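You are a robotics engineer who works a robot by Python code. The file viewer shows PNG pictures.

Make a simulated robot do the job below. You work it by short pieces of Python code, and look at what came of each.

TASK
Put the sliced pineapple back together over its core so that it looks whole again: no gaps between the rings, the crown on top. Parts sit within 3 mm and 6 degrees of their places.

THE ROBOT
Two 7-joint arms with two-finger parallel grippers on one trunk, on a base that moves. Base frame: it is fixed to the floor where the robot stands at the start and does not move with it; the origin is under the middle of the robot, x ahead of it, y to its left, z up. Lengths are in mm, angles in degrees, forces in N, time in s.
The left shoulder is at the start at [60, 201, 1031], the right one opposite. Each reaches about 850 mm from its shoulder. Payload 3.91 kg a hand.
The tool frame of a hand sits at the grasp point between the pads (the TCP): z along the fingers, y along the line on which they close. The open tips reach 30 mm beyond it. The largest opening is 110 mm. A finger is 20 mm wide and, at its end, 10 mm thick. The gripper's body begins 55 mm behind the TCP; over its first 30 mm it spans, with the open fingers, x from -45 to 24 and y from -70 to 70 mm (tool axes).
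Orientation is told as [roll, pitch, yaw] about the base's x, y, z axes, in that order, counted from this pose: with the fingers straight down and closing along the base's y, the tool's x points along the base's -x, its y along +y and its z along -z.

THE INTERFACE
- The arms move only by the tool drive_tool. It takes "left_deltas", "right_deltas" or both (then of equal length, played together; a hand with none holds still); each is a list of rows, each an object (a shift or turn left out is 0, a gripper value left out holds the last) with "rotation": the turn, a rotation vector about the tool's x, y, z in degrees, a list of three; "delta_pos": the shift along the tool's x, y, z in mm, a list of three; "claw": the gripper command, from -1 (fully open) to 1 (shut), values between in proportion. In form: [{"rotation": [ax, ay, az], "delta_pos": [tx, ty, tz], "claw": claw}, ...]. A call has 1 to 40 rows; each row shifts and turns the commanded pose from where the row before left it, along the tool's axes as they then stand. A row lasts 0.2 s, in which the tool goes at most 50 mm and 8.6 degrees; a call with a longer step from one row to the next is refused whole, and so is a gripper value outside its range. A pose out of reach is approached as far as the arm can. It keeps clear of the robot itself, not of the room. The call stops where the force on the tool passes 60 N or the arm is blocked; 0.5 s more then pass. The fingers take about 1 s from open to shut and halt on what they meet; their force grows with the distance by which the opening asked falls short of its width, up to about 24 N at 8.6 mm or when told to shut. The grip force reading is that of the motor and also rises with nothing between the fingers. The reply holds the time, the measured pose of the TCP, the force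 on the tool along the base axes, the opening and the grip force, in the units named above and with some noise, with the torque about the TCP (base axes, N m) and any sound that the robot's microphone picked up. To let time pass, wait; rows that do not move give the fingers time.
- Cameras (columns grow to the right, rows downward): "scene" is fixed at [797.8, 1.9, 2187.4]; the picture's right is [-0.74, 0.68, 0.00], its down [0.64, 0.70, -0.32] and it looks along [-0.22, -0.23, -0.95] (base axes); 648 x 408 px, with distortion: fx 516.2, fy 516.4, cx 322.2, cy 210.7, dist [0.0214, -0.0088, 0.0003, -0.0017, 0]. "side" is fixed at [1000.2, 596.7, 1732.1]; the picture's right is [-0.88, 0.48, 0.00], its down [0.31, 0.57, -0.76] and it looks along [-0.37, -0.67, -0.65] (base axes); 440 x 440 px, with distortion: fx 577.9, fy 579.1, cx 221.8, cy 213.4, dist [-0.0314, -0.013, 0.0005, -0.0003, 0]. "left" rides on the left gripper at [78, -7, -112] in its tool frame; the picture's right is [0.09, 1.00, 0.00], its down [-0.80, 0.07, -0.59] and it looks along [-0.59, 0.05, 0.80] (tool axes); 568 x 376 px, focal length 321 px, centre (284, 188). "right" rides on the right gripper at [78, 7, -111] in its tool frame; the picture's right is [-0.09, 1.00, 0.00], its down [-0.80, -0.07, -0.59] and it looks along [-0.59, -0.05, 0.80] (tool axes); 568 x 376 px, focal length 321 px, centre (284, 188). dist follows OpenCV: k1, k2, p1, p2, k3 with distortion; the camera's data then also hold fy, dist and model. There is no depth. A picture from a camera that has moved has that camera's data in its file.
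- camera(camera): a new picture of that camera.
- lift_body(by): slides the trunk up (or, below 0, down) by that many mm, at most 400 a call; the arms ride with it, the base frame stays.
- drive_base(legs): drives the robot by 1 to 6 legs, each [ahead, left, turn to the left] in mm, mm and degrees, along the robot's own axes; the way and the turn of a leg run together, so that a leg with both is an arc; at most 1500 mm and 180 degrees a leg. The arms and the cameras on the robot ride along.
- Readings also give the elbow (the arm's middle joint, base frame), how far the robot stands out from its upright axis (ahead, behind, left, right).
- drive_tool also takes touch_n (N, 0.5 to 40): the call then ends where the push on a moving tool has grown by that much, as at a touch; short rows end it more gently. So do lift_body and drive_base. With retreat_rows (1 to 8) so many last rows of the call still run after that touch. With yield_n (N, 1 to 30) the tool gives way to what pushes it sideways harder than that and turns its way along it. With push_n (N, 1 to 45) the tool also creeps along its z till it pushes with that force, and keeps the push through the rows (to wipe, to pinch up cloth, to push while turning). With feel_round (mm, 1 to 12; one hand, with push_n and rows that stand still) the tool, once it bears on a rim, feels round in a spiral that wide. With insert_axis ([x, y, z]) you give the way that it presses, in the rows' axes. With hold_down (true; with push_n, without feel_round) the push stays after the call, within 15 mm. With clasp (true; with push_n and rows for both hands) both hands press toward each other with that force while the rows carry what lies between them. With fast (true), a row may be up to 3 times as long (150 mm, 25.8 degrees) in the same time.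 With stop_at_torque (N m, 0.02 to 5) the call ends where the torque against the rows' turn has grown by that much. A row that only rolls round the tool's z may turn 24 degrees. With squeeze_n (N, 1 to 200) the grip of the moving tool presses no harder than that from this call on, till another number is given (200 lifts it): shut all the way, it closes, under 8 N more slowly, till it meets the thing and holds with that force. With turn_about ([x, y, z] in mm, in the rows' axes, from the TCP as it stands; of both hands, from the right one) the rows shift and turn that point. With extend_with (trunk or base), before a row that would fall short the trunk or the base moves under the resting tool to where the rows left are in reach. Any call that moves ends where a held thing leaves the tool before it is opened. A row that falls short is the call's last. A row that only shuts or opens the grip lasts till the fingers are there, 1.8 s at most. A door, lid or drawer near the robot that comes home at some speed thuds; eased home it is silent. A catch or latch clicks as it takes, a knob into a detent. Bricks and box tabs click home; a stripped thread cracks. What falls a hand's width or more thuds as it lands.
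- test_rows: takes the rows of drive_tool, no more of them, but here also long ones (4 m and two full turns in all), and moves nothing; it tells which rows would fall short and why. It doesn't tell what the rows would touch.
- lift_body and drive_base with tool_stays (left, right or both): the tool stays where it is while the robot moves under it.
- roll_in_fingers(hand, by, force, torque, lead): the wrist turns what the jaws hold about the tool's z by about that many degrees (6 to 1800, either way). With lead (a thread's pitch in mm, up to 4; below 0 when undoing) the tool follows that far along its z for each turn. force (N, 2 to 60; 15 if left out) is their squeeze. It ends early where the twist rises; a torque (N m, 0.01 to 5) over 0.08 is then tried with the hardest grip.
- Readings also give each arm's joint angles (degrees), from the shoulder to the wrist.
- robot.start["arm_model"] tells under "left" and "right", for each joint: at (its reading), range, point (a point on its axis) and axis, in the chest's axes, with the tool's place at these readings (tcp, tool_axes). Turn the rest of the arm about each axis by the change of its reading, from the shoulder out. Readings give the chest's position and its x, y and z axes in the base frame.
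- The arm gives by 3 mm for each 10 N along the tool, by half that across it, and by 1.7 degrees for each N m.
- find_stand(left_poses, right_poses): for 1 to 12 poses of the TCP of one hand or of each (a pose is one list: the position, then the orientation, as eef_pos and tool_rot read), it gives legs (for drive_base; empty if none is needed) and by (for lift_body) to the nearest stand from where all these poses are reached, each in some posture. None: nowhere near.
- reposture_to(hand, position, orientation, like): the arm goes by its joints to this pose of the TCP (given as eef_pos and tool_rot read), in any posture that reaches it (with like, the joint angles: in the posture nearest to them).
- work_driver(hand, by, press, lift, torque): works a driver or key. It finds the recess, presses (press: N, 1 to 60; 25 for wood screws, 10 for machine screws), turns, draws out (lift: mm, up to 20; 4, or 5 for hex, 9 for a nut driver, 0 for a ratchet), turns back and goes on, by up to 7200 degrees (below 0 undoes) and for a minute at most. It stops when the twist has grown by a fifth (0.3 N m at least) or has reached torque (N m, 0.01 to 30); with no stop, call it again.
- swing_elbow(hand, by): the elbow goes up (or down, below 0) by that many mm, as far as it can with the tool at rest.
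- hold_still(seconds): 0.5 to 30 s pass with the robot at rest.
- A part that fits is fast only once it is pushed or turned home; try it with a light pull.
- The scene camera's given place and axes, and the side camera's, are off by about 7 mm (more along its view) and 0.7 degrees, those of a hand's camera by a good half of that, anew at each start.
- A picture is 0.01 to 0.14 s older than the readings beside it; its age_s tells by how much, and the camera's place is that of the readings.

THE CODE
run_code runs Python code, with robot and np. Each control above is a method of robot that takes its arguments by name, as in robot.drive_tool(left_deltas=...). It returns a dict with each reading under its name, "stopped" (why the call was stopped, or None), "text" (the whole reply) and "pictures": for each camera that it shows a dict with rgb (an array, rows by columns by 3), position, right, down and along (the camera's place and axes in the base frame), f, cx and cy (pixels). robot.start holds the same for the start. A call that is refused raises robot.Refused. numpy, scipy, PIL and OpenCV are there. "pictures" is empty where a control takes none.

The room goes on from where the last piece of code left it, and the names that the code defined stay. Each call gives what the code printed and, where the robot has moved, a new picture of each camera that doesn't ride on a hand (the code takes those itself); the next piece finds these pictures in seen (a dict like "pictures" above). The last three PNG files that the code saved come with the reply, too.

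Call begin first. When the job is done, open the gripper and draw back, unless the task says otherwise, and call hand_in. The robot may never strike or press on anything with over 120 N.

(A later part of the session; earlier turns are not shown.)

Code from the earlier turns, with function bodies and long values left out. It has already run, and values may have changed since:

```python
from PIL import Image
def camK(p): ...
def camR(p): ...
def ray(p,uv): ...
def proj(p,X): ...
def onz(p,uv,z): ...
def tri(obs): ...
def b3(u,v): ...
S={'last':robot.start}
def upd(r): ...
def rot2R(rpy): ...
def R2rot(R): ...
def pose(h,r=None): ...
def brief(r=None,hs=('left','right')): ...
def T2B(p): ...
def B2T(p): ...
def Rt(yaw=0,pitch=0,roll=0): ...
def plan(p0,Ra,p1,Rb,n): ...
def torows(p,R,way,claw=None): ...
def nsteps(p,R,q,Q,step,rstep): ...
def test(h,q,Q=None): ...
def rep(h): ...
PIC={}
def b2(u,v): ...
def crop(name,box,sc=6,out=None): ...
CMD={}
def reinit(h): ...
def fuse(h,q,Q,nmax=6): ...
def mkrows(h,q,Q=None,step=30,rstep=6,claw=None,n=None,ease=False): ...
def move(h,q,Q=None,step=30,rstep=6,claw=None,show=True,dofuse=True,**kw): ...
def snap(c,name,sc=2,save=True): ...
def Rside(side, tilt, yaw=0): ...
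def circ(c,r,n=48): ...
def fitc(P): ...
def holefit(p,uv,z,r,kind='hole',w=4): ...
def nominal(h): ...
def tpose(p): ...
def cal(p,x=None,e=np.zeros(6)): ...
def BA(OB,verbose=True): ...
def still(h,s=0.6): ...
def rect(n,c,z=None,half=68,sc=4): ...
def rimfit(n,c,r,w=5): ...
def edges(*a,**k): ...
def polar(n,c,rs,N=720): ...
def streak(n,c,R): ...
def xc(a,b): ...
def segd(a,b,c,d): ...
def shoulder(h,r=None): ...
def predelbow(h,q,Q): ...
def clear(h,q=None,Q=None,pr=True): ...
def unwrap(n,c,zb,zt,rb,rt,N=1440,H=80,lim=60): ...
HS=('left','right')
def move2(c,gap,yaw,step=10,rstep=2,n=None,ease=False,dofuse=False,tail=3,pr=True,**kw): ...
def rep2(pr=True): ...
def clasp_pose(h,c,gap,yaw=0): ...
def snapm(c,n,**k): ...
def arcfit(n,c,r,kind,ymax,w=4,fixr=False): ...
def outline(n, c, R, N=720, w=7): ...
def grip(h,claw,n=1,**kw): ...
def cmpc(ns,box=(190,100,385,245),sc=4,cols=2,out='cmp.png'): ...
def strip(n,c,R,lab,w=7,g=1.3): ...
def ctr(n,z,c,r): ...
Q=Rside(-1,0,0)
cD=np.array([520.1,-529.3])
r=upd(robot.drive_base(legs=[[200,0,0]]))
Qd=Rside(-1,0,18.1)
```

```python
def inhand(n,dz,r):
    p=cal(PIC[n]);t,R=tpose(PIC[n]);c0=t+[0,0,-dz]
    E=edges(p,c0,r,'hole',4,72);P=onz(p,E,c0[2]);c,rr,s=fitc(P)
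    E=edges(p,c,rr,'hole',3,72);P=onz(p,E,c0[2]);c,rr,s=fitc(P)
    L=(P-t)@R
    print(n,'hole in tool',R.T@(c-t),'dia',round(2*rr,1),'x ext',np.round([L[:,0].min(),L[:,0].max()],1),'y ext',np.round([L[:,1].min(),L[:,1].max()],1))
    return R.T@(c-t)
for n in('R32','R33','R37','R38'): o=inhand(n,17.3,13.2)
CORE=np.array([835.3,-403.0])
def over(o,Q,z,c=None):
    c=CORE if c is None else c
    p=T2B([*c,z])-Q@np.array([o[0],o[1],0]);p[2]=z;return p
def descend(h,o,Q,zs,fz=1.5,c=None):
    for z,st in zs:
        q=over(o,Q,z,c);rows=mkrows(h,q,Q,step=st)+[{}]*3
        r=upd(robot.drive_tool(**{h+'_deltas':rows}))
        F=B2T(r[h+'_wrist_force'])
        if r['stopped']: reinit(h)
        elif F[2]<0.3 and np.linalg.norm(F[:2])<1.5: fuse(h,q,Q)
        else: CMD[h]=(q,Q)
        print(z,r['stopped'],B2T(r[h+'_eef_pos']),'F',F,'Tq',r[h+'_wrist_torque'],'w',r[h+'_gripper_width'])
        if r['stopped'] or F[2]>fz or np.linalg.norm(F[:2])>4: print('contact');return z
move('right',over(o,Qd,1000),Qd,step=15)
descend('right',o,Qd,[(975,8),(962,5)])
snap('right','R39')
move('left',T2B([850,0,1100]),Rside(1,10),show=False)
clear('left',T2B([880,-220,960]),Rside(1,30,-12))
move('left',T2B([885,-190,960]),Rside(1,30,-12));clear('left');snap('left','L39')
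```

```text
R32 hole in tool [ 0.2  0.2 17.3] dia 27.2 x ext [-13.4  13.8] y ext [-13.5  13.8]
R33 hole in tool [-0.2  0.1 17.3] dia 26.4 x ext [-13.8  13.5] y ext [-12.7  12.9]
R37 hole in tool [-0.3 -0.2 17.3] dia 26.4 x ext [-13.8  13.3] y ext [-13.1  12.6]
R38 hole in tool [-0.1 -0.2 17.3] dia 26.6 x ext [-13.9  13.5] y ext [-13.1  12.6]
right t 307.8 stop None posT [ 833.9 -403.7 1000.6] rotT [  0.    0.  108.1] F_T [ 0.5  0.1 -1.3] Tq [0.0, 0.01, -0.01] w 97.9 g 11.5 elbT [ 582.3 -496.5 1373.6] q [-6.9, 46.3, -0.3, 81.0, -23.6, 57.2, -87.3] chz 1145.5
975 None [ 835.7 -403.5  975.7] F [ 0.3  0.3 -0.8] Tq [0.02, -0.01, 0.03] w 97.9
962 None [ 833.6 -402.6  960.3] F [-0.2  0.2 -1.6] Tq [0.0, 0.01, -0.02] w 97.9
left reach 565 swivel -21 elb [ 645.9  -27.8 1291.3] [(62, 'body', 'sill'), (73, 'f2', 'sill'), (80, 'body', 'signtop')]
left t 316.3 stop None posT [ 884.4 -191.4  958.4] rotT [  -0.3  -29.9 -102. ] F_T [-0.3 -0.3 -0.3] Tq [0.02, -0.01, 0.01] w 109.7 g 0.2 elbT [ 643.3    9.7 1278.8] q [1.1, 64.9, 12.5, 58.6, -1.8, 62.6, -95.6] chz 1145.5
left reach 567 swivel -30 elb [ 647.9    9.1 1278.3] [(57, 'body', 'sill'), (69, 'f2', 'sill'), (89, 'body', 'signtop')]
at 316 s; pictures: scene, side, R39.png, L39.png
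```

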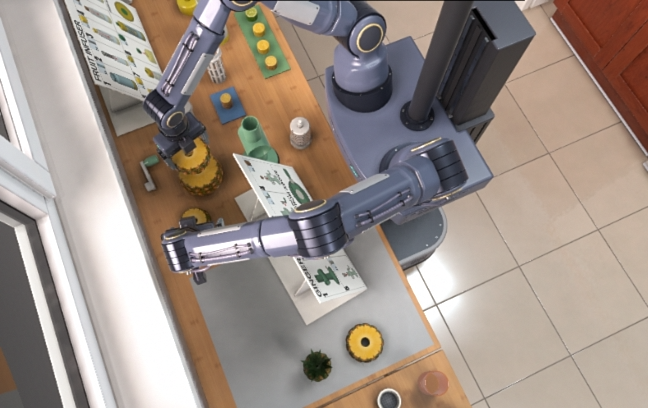

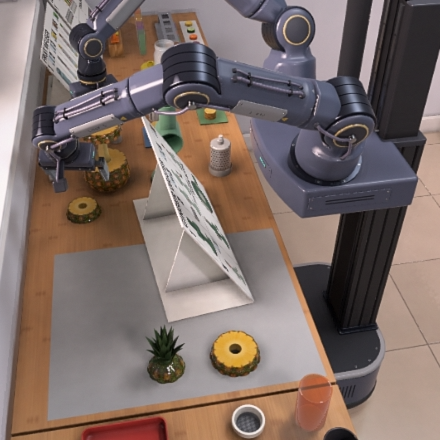

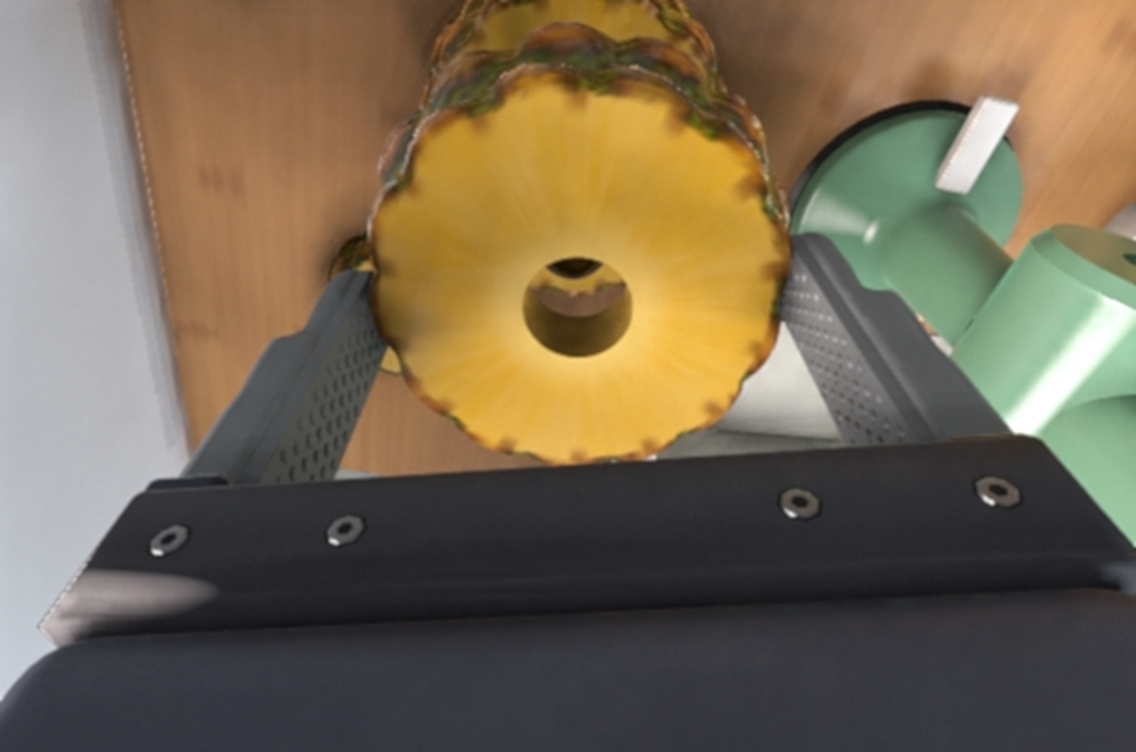

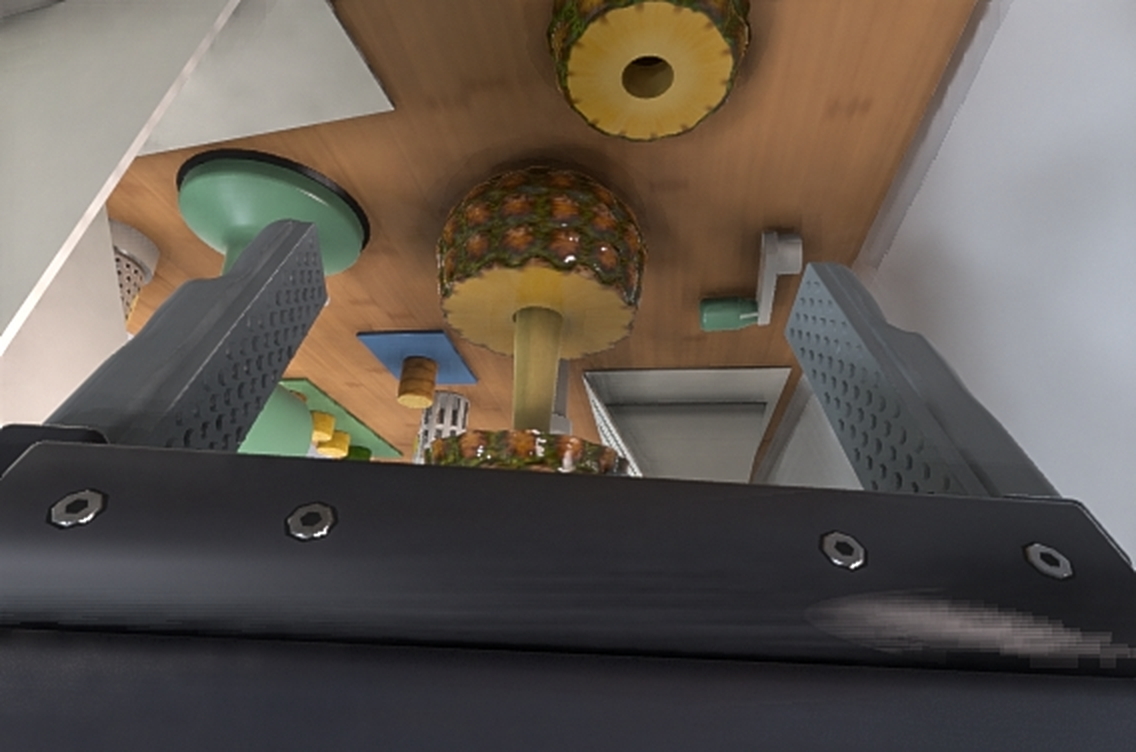

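```python
descend('right',o,Qd,[(950,3),(942,3),(925,4),(900,4),(886,3),(880,2),(878,1),(876.5,1),(875,1),(873.5,1),(872,1)])
snap('right','R40');snap('left','L40')
```

```text
950 None [ 835.4 -403.4  950.7] F [ 0.6 -0.5 -2.1] Tq [-0.02, 0.02, 0.02] w 97.9
942 None [ 835.5 -403.9  942. ] F [-0.4 -0.8 -1.3] Tq [-0.01, -0.03, -0.02] w 97.9
925 None [ 836.2 -403.2  925.1] F [-0.3 -0.1 -2.1] Tq [-0.01, 0.0, -0.01] w 97.9
900 None [ 834.1 -404.8  900.4] F [ 0.2  1.3 -1.7] Tq [-0.05, 0.03, 0.0] w 97.9
886 None [ 836.  -403.1  885.5] F [ 0.8 -0.2 -1.9] Tq [-0.02, -0.01, -0.01] w 97.8
880 None [ 835.5 -403.5  879.4] F [ 0.8  2.  -0.3] Tq [0.07, -0.05, -0.01] w 97.7
878 None [ 835.9 -403.8  877.5] F [ 1.   1.3 -1. ] Tq [0.05, -0.08, -0.01] w 97.8
876.5 None [ 835.9 -404.2  876.3] F [-0.1 -0.3 -2. ] Tq [0.0, 0.02, -0.05] w 97.8
875 None [ 834.7 -403.7  875.4] F [-0.1 -0.3 -2.3] Tq [-0.01, 0.0, 0.03] w 97.8
873.5 None [ 835.6 -401.7  875. ] F [-1.5 -1.6 -0.6] Tq [0.01, -0.04, -0.03] w 97.8
872 None [ 835.2 -403.7  874.7] F [-1.7 -0.5  3.1] Tq [0.06, -0.23, 0.01] w 97.8
contact
at 332 s; pictures: scene, side, R40.png, L40.png
```

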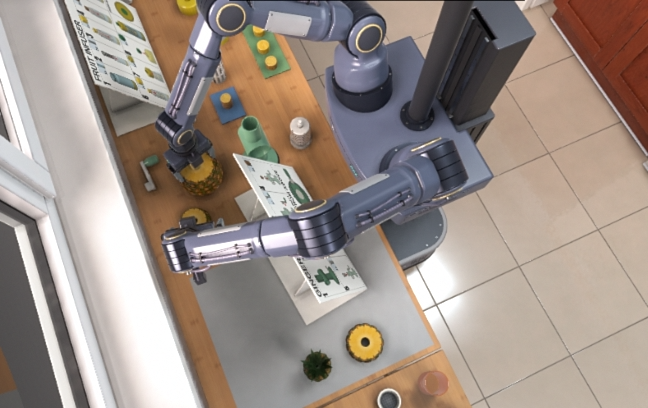

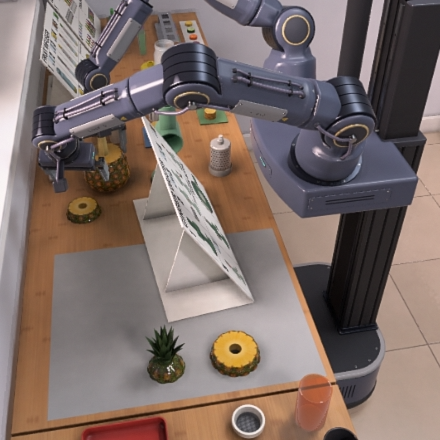

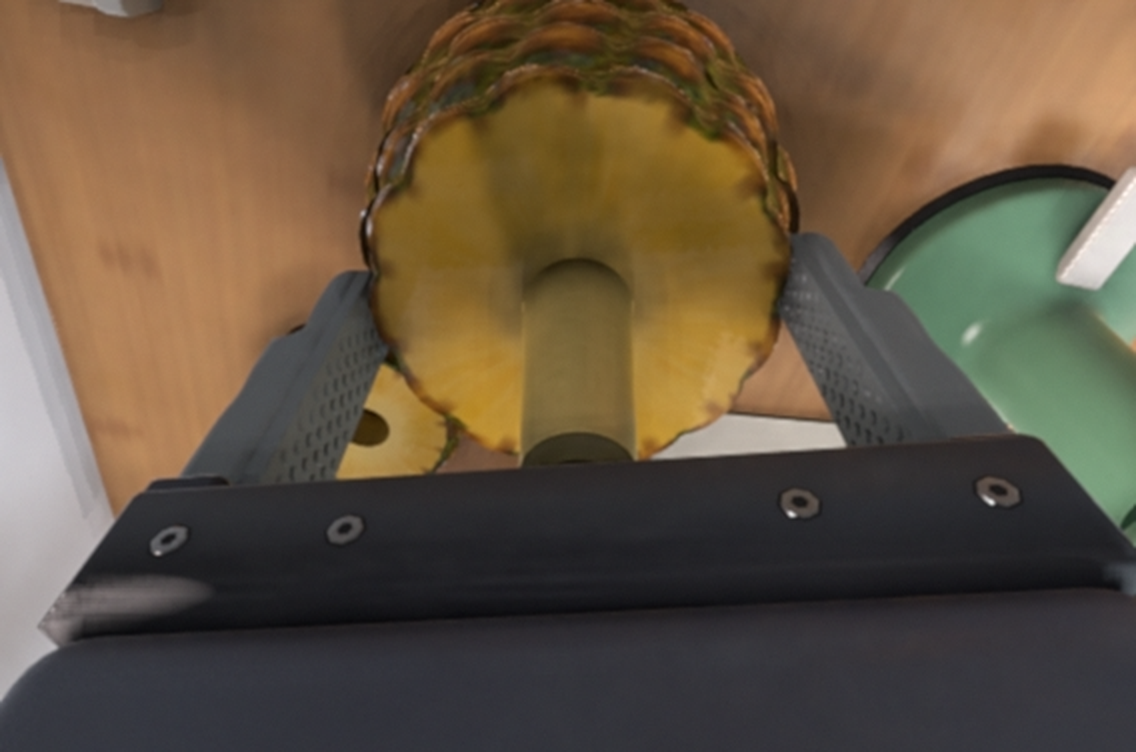

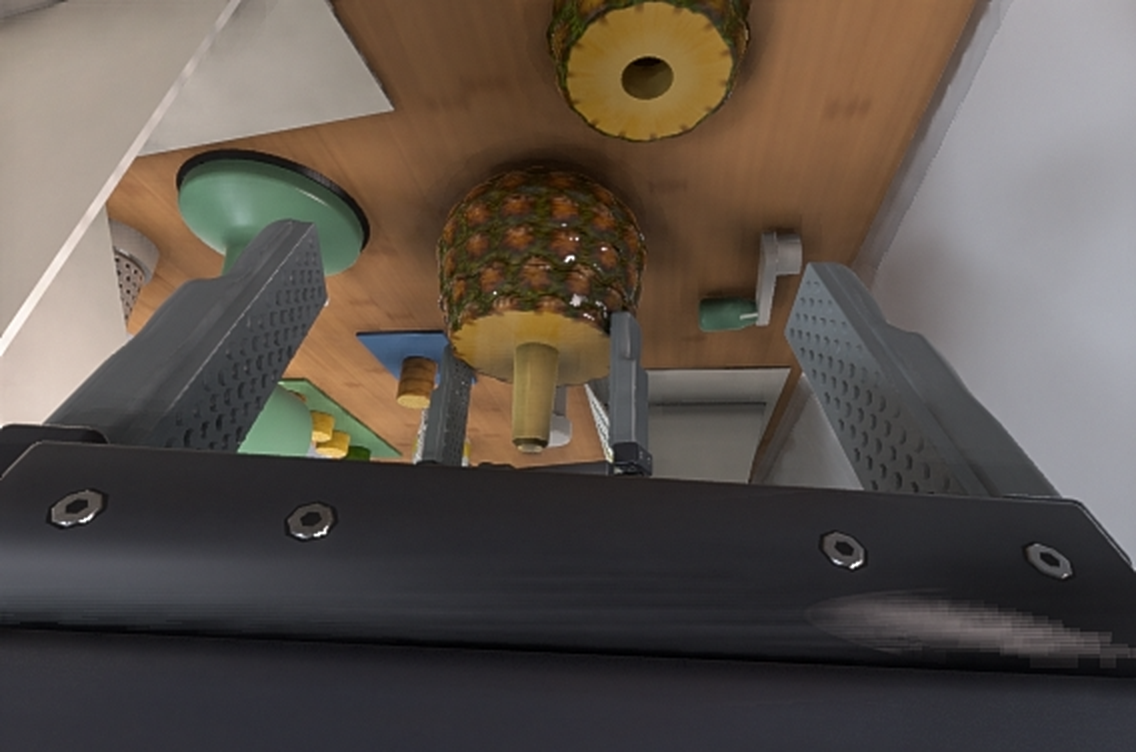

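```python
move('right',over(o,Qd,874),Qd,step=2,dofuse=False,show=False)
grip('right',-1,3)
move('right',over(o,Qd,970),Qd,step=8)
move('right',T2B([840,-530,990]),Rside(-1,15,0));clear('right')
snap('right','R41');snap('left','L41',save=False)
for z in(856,858,860):
    print(z,[ (B2T(rimfit(n,T2B([835.5,-403.5,z]),49)[0])) for n in('L41','R41')])
move('left',T2B([850,0,1100]),Rside(1,10),show=False)
move('left',T2B([700,212,1100]),Rt(0,0));clear('left')
move('left',T2B([570,213,900]),Rt(0,0));clear('left');snap('left','L42')
print(ctr('L42',782.5,(599.5,213),12.4))
```

```text
right t 333.7 stop None posT [ 835.5 -403.3  875. ] rotT [  0.2   0.4 108.1] F_T [-0.3 -0.  -0.5] Tq [-0.01, -0.03, 0.01] w 109.9 g 0.0 elbT [ 634.8 -484.6 1310. ] q [-3.7, 60.4, -2.6, 80.4, -26.9, 43.3, -85.0] chz 1144.2
right t 336.5 stop None posT [ 834.9 -402.   971.7] rotT [  0.1   0.4 108.1] F_T [-0.3  0.1  0.2] Tq [-0.04, 0.0, -0.04] w 109.9 g 0.1 elbT [ 599.7 -493.4 1361.8] q [-6.0, 49.4, -0.3, 81.3, -25.0, 54.1, -86.2] chz 1144.2
right t 338.0 stop None posT [ 840.3 -531.   989.3] rotT [ -0.1 -15.   90.2] F_T [ 1.2 -0.  -1.3] Tq [0.0, -0.03, 0.04] w 109.9 g 0.1 elbT [ 571.5 -588.2 1350.4] q [15.5, 44.3, 3.6, 75.2, -8.6, 59.5, -98.3] chz 1145.7
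right reach 516 swivel 22 elb [ 573.6 -588.3 1349.6] [(99, 'body', 'sign2'), (100, 'body', 'sign2top'), (102, 'f1', 'sign2')]
856 [array([ 834. , -405.4,  856. ]), array([ 835.5, -401.7,  856. ])]
858 [array([ 834.9, -401.6,  858. ]), array([ 835.4, -403.8,  858. ])]
860 [array([ 835.6, -397.4,  860. ]), array([ 835.4, -405.9,  860. ])]
left t 343.5 stop None posT [ 699.5  211.3 1101.6] rotT [0.  0.  0.1] F_T [-0.4 -0.4  0.3] Tq [-0.01, 0.01, 0.0] w 109.7 g 0.1 elbT [ 445.6   83.  1440.8] q [8.2, 18.8, -24.3, 87.9, -10.5, 64.7, -27.4] chz 1144.1
left reach 470 swivel -11 elb [ 447.1   83.4 1438.1] [(64, 'f1', 'signR'), (64, 'f1', 'signtop'), (135, 'body', 'signtop')]
left t 345.6 stop None posT [570.7 212.2 899.1] rotT [ 0.1  0.  -0.2] F_T [ 0.6  0.5 -0.2] Tq [0.0, 0.02, 0.01] w 109.7 g 0.1 elbT [ 481.5  134.9 1391.1] q [28.8, 29.1, -22.9, 115.9, -6.5, 21.9, -42.5] chz 1144.2
left reach 347 swivel -3 elb [ 481.6  135.2 1393.1] [(48, 'f1', 'signR'), (55, 'body', 'signR'), (86, 'wrist', 'signR')]
[599.8 214.1]
at 346 s; pictures: scene, side, R41.png, L42.png
```

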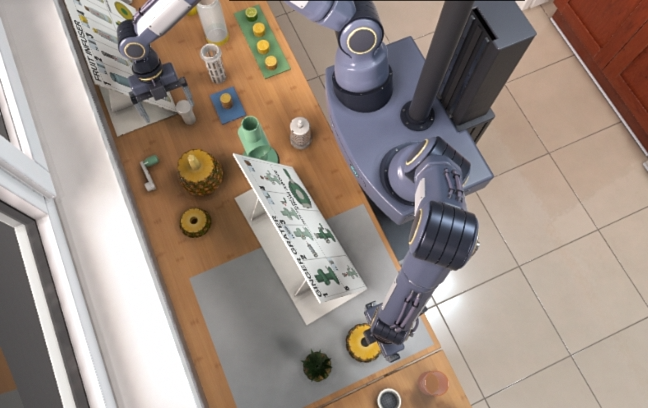

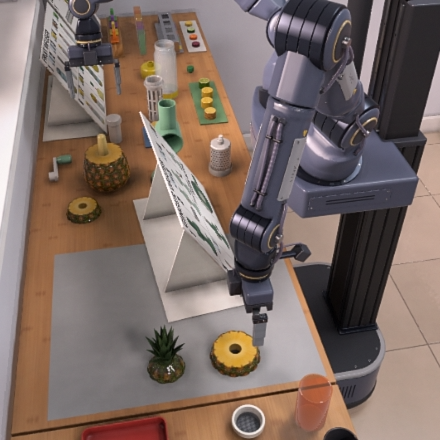

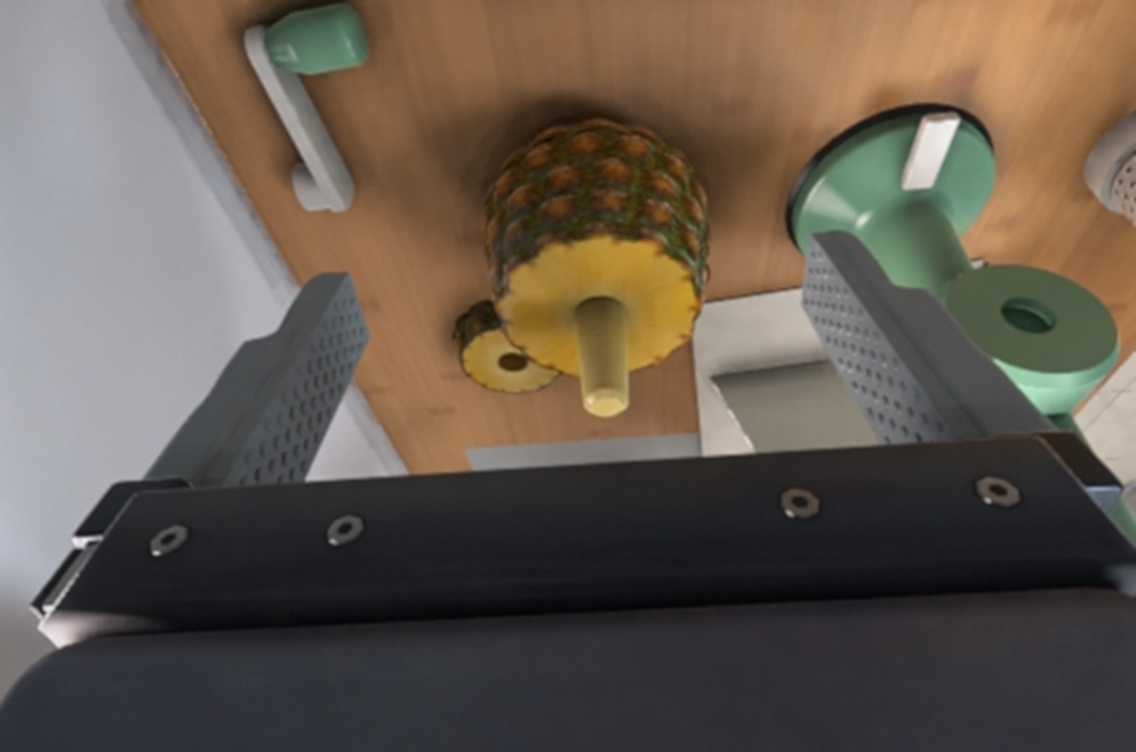

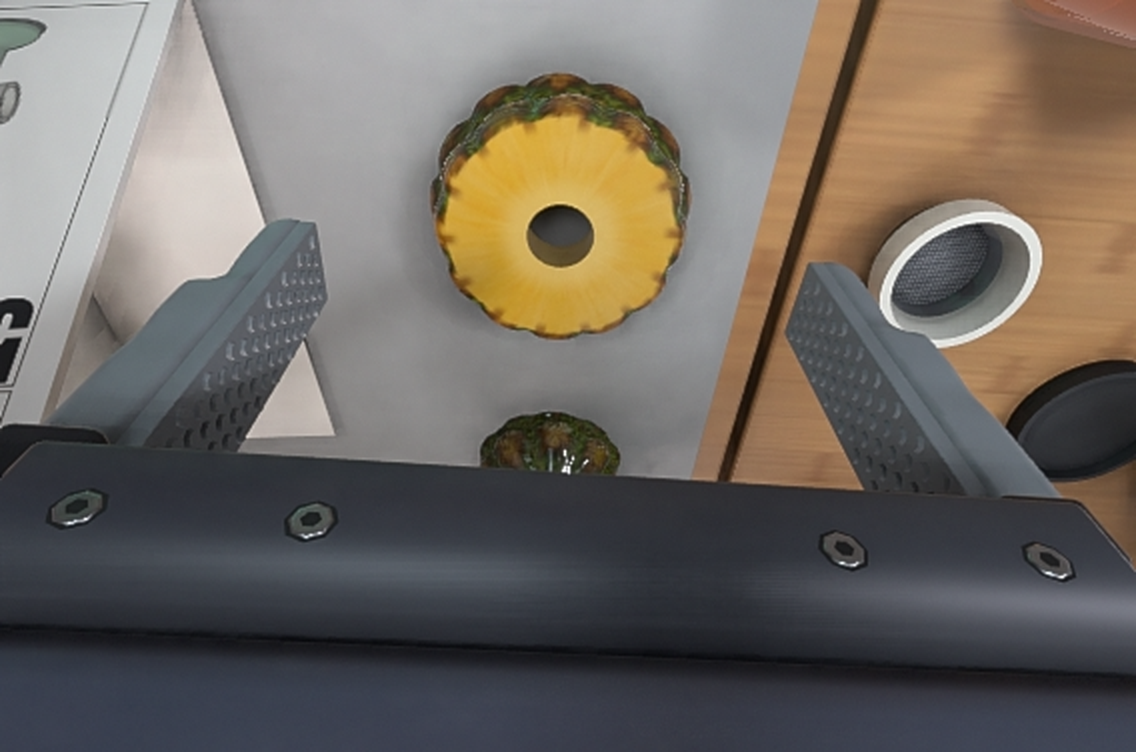

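```python
rows=[strip('R41',[835.4,-403,857.5],50,'D top now',g=1.1),strip('L41',[835,-402.6,857.5],50,'D top now',g=1.5)]
Image.fromarray(np.vstack(rows)).save('uw.png')
r=upd(robot.swing_elbow(hand='left',by=-40));rep('left');clear('left')
Q=Rt(0,0);cC=np.array([599.6,213.4])
move('left',T2B([*cC,860]),Q,step=12);clear('left')
move('left',T2B([*cC,822]),Q,step=6);clear('left')
move('left',T2B([*cC,797]),Q,step=3,touch_n=4);clear('left')
snap('left','L43',save=False);inhand('L43',14.5,12.3)
if not S['last']['stopped']:
    grip('left',1,3,squeeze_n=10);still('left')
    move('left',T2B([*cC,815]),Q,step=2.5)
    still('left');snap('left','L44',save=False)
    still('left',3);snap('left','L45',save=False)
    inhand('L44',14.5,12.3);inhand('L45',14.5,12.3)
    cmpc(['L43','L45'],box=(130,30,450,250),sc=2)
```

```text
left t 347.3 stop None posT [570.2 212.2 898.9] rotT [-0.1  0.2 -0.2] F_T [-0.7  0.6  0. ] Tq [0.0, 0.0, 0.01] w 109.7 g 0.0 elbT [ 387.8  212.4 1358.7] q [73.3, 31.1, 32.2, 116.0, -58.0, 35.5, 0.6] chz 1144.7
left reach 348 swivel -30 elb [ 389.4  213.3 1357.6] [(48, 'f1', 'signR'), (55, 'body', 'signR'), (86, 'wrist', 'signR')]
left t 348.6 stop None posT [600.5 212.4 860.1] rotT [ 0.   0.2 -0.2] F_T [0.5 1.1 0.1] Tq [0.02, 0.04, 0.04] w 109.7 g 0.0 elbT [ 422.4  231.8 1324.7] q [66.7, 39.4, 27.5, 110.1, -62.9, 34.8, 6.0] chz 1144.6
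left reach 374 swivel -31 elb [ 424.3  231.1 1321.4] [(28, 'body', 'signR'), (43, 'f1', 'signR'), (64, 'wrist', 'signR')]
left t 350.4 stop None posT [600.  213.5 823.4] rotT [ 0.   0.2 -0.2] F_T [0.7 0.4 0.9] Tq [0.02, 0.04, 0.0] w 109.7 g 0.0 elbT [ 435.6  242.3 1293.7] q [65.4, 45.0, 24.1, 108.0, -68.9, 31.7, 10.3] chz 1144.2
left reach 384 swivel -31 elb [ 437.8  244.4 1292.7] [(27, 'body', 'signR'), (45, 'f1', 'signR'), (62, 'wrist', 'signR')]
left t 352.5 stop None posT [599.2 212.3 797. ] rotT [ 0.   0.1 -0.2] F_T [-0.3  0.6 -0.1] Tq [-0.03, 0.0, -0.03] w 109.7 g 0.0 elbT [ 447.1  249.5 1276.9] q [63.9, 48.8, 21.0, 106.2, -72.2, 29.3, 13.0] chz 1144.1
left reach 391 swivel -31 elb [ 449.7  249.6 1273.1] [(27, 'body', 'signR'), (47, 'f1', 'signR'), (60, 'wrist', 'signR')]
L43 hole in tool [-1.   0.2 14.5] dia 25.4 x ext [-13.7  11.7] y ext [-12.5  12.8]
left t 354.7 stop None posT [598.7 213.5 798.4] rotT [0.  0.4 0.3] F_T [-1.2 -0.2  1.8] Tq [0.15, -0.06, 0.0] w 92.0 g 7.8 elbT [ 450.9  247.5 1276.9] q [63.7, 48.7, 21.0, 106.1, -71.7, 29.7, 13.1] chz 1144.2
left t 355.3 stop None posT [598.9 213.3 798.4] rotT [-0.1 -0.1  0.3] F_T [-0.3  0.5  2.2] Tq [0.01, -0.01, 0.01] w 91.9 g 9.2 elbT [ 450.9  247.5 1276.9] q [63.8, 48.6, 20.9, 106.3, -72.1, 29.1, 13.4] chz 1144.1
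left t 357.2 stop None posT [599.1 212.7 816.6] rotT [-0.2  0.   0.4] F_T [ 0.6 -0.4 -2. ] Tq [-0.01, -0.01, 0.0] w 91.9 g 8.9 elbT [ 442.5  244.5 1292.4] q [64.8, 45.7, 22.7, 107.7, -69.0, 30.4, 10.9] chz 1144.1
left t 357.8 stop None posT [599.2 212.8 816.4] rotT [-0.2  0.   0.4] F_T [ 0.1 -0.2 -1.8] Tq [-0.01, 0.02, 0.02] w 91.9 g 9.1 elbT [ 442.5  244.5 1292.4] q [64.8, 45.8, 22.7, 107.7, -69.1, 30.4, 10.9] chz 1144.1
left t 360.8 stop None posT [599.2 212.8 816.4] rotT [-0.2  0.   0.4] F_T [-1.  -0.7 -1. ] Tq [0.01, 0.01, -0.01] w 91.9 g 9.2 elbT [ 442.5  244.5 1292.4] q [64.8, 45.8, 22.7, 107.7, -69.1, 30.4, 10.9] chz 1144.1
L44 hole in tool [ 0.4  0.9 14.5] dia 24.6 x ext [-12.2  13. ] y ext [-11.1  12.9]
L45 hole in tool [ 0.4  0.9 14.5] dia 24.6 x ext [-12.2  13. ] y ext [-11.1  12.9]
at 361 s; pictures: scene, side, uw.png, cmp.png
```

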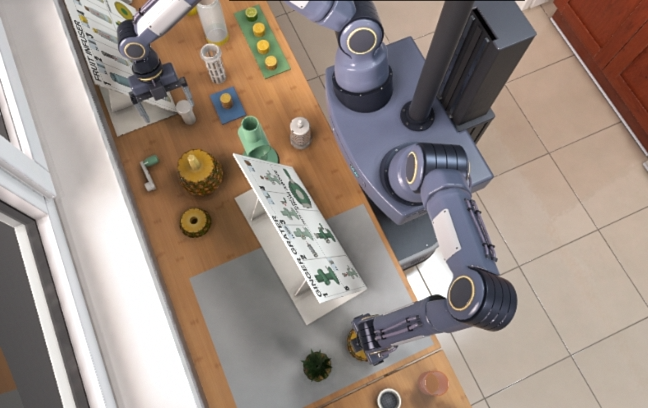

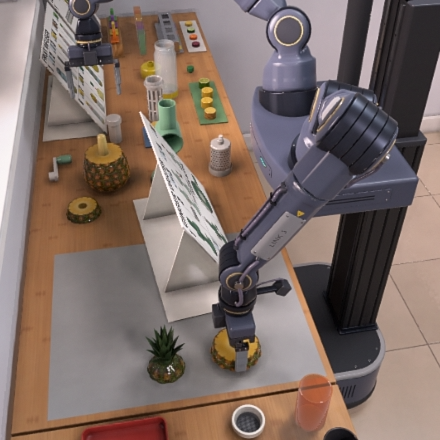

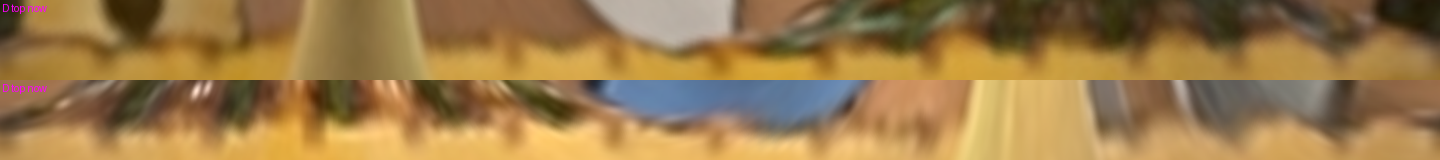

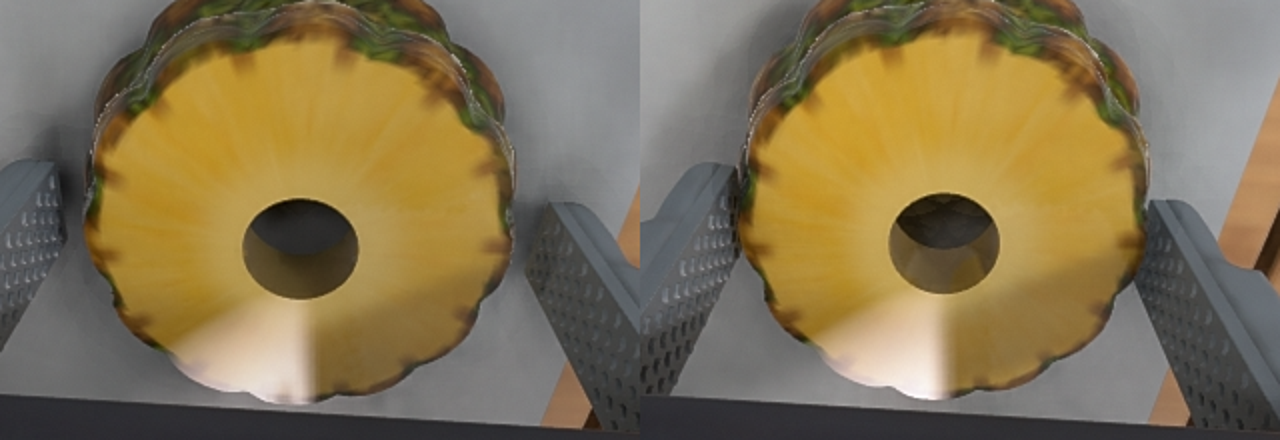

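```python
o=inhand('L45',15.9,12.3)
clear('right',T2B([825,-590,990]),Rside(-1,30,0))
move('right',T2B([825,-590,990]),Rside(-1,30,0));clear('right')
move('left',T2B([610,225,950]),Rt(0,0),step=15,show=False)
move('left',T2B([640,230,1110]),Rt(0,0),step=15);clear('left')
r=upd(robot.swing_elbow(hand='left',by=30));rep('left')
move('left',T2B([840,150,1110]),Rt(-45,0),step=18,rstep=4);clear('left')
Qc=Rt(-115.8,0)
move('left',T2B([860,-250,1090]),Qc,step=18,rstep=4);clear('left')
clear('left',over(o,Qc,1000),Qc);clear('left',over(o,Qc,896),Qc)
test('left',over(o,Qc,896),Qc)
snap('left','L46');inhand('L46',15.9,12.3)
```

```text
L45 hole in tool [-0.4  0.9 15.9] dia 24.9 x ext [-13.1  12.3] y ext [-11.2  13.1]
right reach 542 swivel 23 elb [ 559.8 -634.1 1321.3] [(65, 'f1', 'sign2'), (75, 'body', 'sign2'), (78, 'body', 'sign2top')]
right t 362.0 stop None posT [ 826.8 -588.3  988.2] rotT [ -0.1 -30.1  90.2] F_T [-0.2 -0.7 -0.4] Tq [0.01, -0.01, 0.01] w 109.9 g 0.1 elbT [ 557.9 -645.1 1315.7] q [31.0, 46.9, 10.7, 67.3, 1.7, 70.1, -113.9] chz 1144.1
right reach 543 swivel 27 elb [ 556.7 -643.8 1314.4] [(64, 'f1', 'sign2'), (73, 'body', 'sign2'), (76, 'body', 'sign2top')]
left t 367.1 stop None posT [ 640.2  230.6 1110.1] rotT [-0.1 -0.1 -0.1] F_T [ 0.3 -0.2 -1.1] Tq [-0.01, -0.02, -0.01] w 91.9 g 9.1 elbT [ 356.   138.9 1427.5] q [73.4, 13.3, 47.9, 94.9, -29.5, 69.0, -18.8] chz 1144.5
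left reach 441 swivel -31 elb [ 362.3  141.6 1426. ] [(89, 'f1', 'signtop'), (89, 'f1', 'signR'), (151, 'body', 'signR')]
left t 369.2 stop None posT [ 639.9  230.5 1109.6] rotT [-0.1 -0.1 -0.1] F_T [ 0.1  1.1 -1.7] Tq [0.0, 0.01, -0.02] w 91.9 g 8.9 elbT [ 393.3   85.8 1449.1] q [14.9, 10.2, -21.5, 95.0, -13.6, 64.2, -31.6] chz 1144.9
left t 372.1 stop None posT [ 840.4  148.9 1113.1] rotT [ -0.1   0.  -45.2] F_T [-0.2  0.6 -1.7] Tq [-0.02, -0.03, -0.01] w 91.9 g 9.1 elbT [ 540.7   77.7 1386.2] q [7.9, 37.3, -10.3, 60.6, -13.3, 77.2, -59.0] chz 1144.0
left reach 563 swivel -15 elb [ 544.2   78.5 1385.2] [(121, 'f1', 'signtop'), (122, 'f1', 'signR'), (164, 'f2', 'sill')]
left t 377.7 stop None posT [ 858.1 -250.3 1089.1] rotT [  -0.2    0.3 -116.1] F_T [-0.2  0.8 -1.2] Tq [0.01, -0.01, 0.03] w 91.9 g 8.5 elbT [ 602.   -80.7 1356.4] q [-22.3, 56.6, 7.8, 55.6, -25.0, 79.0, -82.1] chz 1144.9
left reach 577 swivel -25 elb [ 603.2  -82.3 1354.4] [(77, 'f1', 'signtop'), (106, 'f1', 'signL'), (127, 'f2', 'sill')]
left reach 612 swivel -25 elb [ 617.6 -189.1 1274.5] [(64, 'f1', 'signL'), (64, 'f1', 'signtop'), (65, 'body', 'signL')]
left reach 611 swivel -25 elb [ 631.8 -198.4 1222.1] [(60, 'body', 'signL'), (61, 'body', 'green'), (62, 'f1', 'barrel')]
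every row is in reach
L46 hole in tool [-0.3  1.  15.9] dia 24.8 x ext [-13.1  12.4] y ext [-11.1  13.1]
at 378 s; pictures: scene, side, L46.png
```

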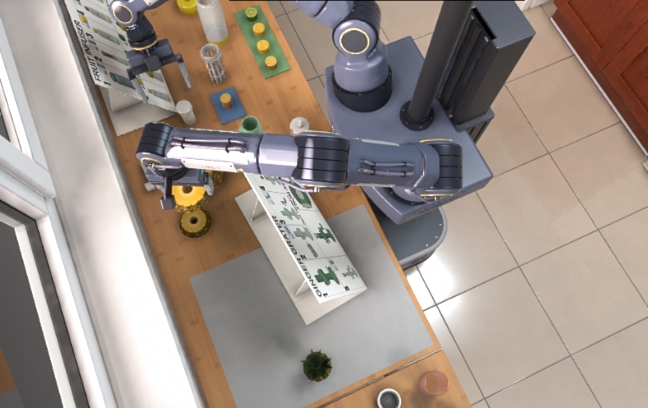

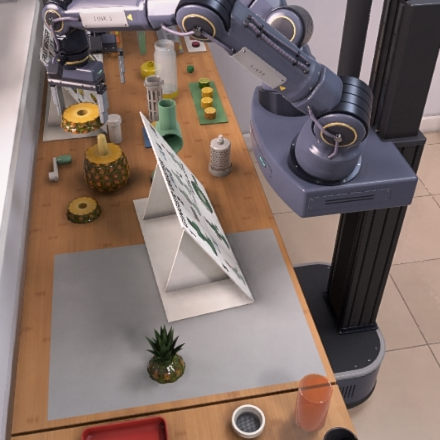

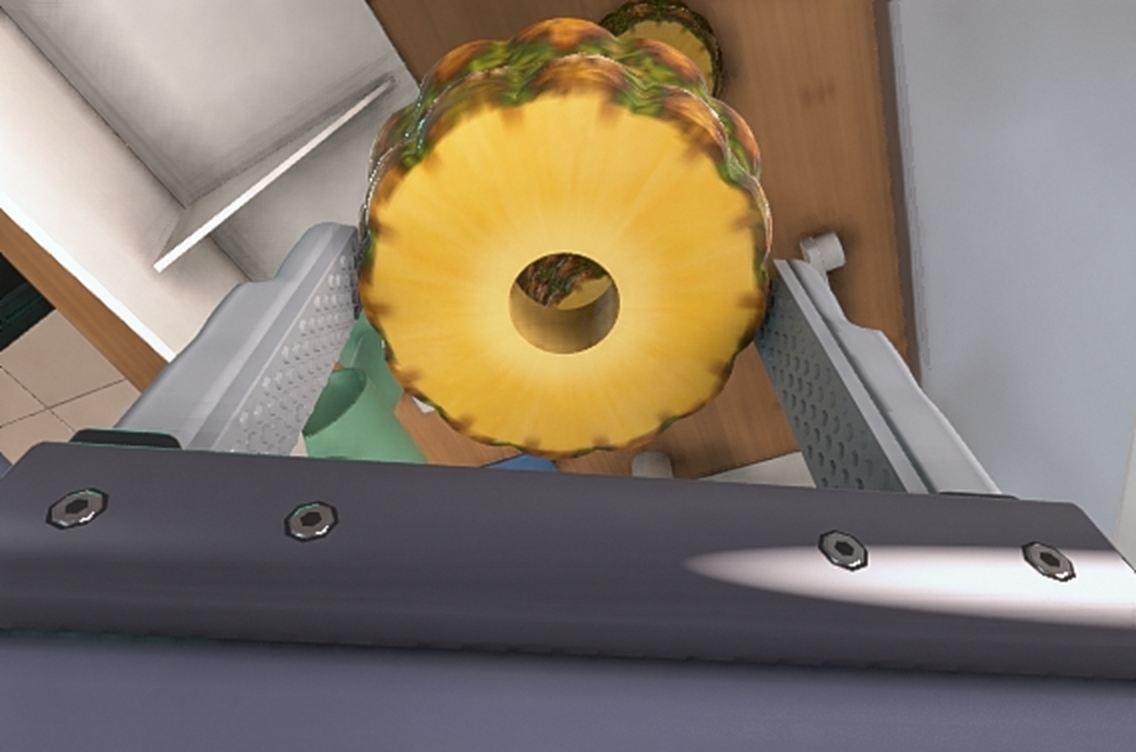

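```python
CORE=np.array([835.3,-403.0]);o=np.array([-0.4,0.5,0])
move('left',over(o,Qc,1010),Qc,step=15);clear('left')
descend('left',o,Qc,[(980,8),(965,5),(958,3)])
snap('left','L47');snap('right','R42')
print(proj(cal(PIC['L47']),T2B([*CORE,912]))*2+.5,proj(cal(PIC['R42']),T2B([*CORE,912]))*2+.5)
```

```text
left t 380.8 stop None posT [ 833.8 -401.4 1011.5] rotT [  -0.2    0.3 -116.1] F_T [-0.   0.1 -1.7] Tq [0.04, -0.01, 0.01] w 91.9 g 9.4 elbT [ 613.2 -187.3 1283.7] q [-34.0, 76.4, 8.1, 39.3, -24.6, 78.3, -71.7] chz 1144.9
left reach 613 swivel -24 elb [ 614.5 -190.3 1280.3] [(63, 'f1', 'signL'), (63, 'f1', 'signtop'), (71, 'body', 'signL')]
980 None [ 835.  -401.6  980.1] F [-0.4 -0.4 -1.3] Tq [0.01, 0.01, -0.01] w 91.9
965 None [ 833.3 -403.5  963.7] F [ 0.5  0.7 -1.5] Tq [0.02, 0.01, 0.0] w 91.9
958 None [ 833.8 -402.6  956.8] F [ 0.3  0.2 -1.8] Tq [0.03, -0.02, 0.0] w 91.9
[564.6 246.3] [577.1 371.4]
at 385 s; pictures: scene, side, L47.png, R42.png
```

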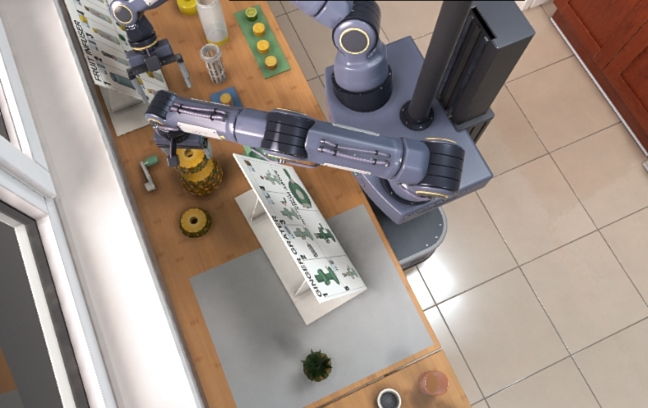

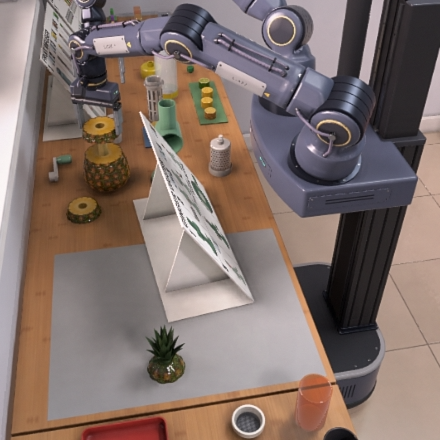

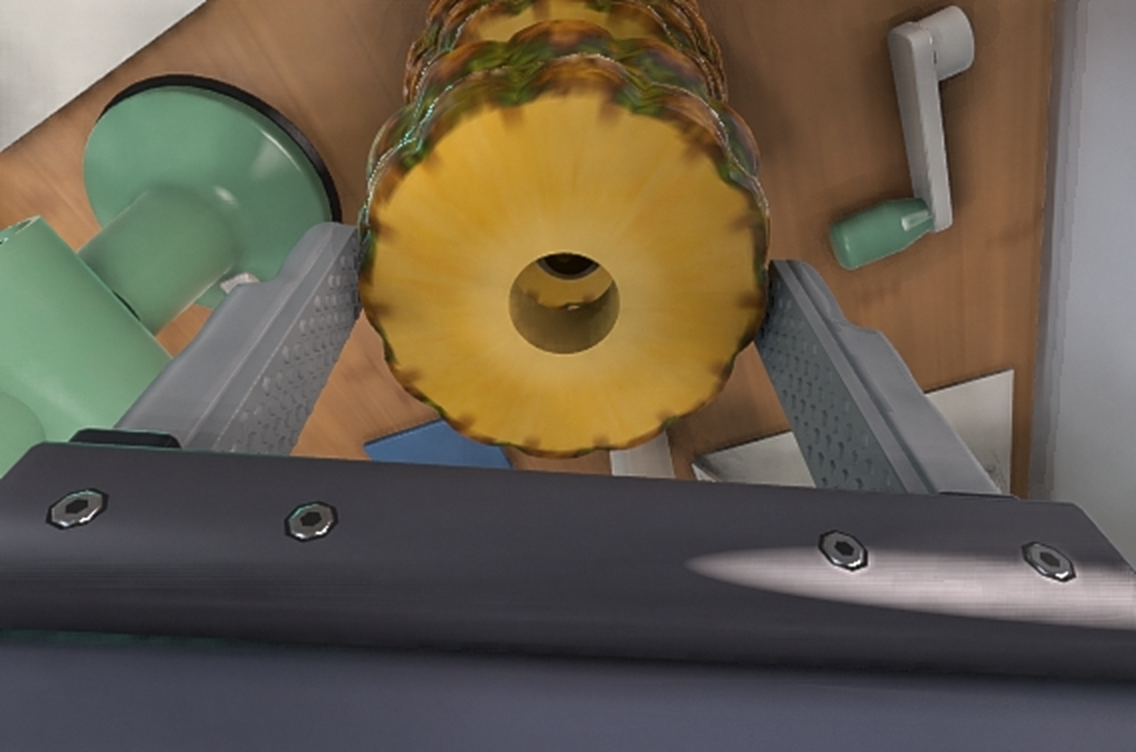

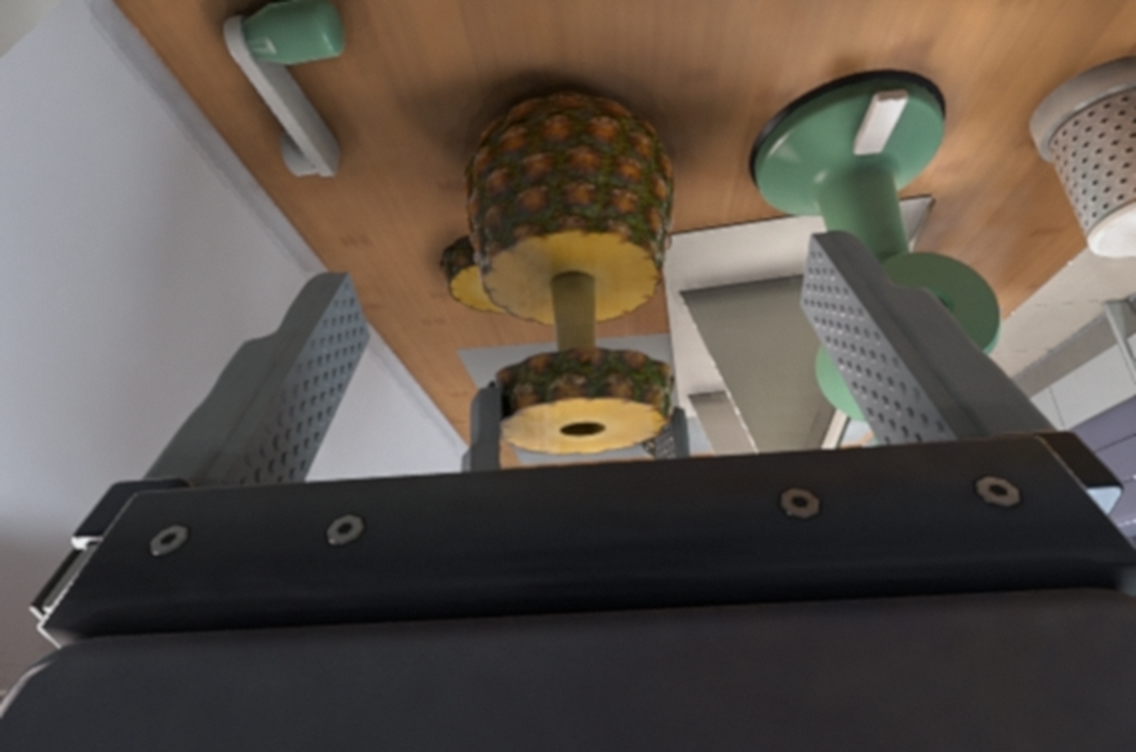

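```python
z=descend('left',o,Qc,[(948,3),(938,3),(920,4),(906,3),(900,2),(898,1),(896.5,1),(895,1),(893.5,1),(892,1)])
snap('left','L48');snap('right','R43')
```

```text
948 None [ 834.4 -402.6  948.7] F [-0.2  0.9 -1.8] Tq [0.03, 0.03, 0.03] w 91.9
938 None [ 833.2 -401.8  937.4] F [-0.1 -0.3 -1. ] Tq [-0.02, -0.01, 0.0] w 91.9
920 None [ 834.4 -400.8  920.3] F [ 0.3  0.7 -1.5] Tq [0.02, -0.03, 0.0] w 91.9
906 None [ 835.2 -402.9  904.7] F [ 0.5 -1.6 -0.5] Tq [-0.04, 0.0, 0.01] w 91.9
900 None [ 835.2 -403.4  899.6] F [ 0.8 -2.7 -0.6] Tq [-0.05, -0.03, -0.01] w 91.7
898 None [ 835.4 -402.7  896.5] F [-0.5 -3.1 -0.7] Tq [-0.09, 0.03, -0.02] w 91.6
896.5 None [ 835.2 -402.6  894.5] F [-1.  -1.8 -1.2] Tq [-0.05, 0.06, 0.0] w 91.6
895 None [ 835.2 -402.5  894.4] F [-0.8 -2.5 -0.4] Tq [-0.08, 0.02, -0.02] w 91.6
893.5 None [ 835.2 -403.3  893.9] F [-0.2 -2.8  2.6] Tq [-0.01, 0.03, 0.0] w 91.5
contact
at 397 s; pictures: scene, side, L48.png, R43.png
```

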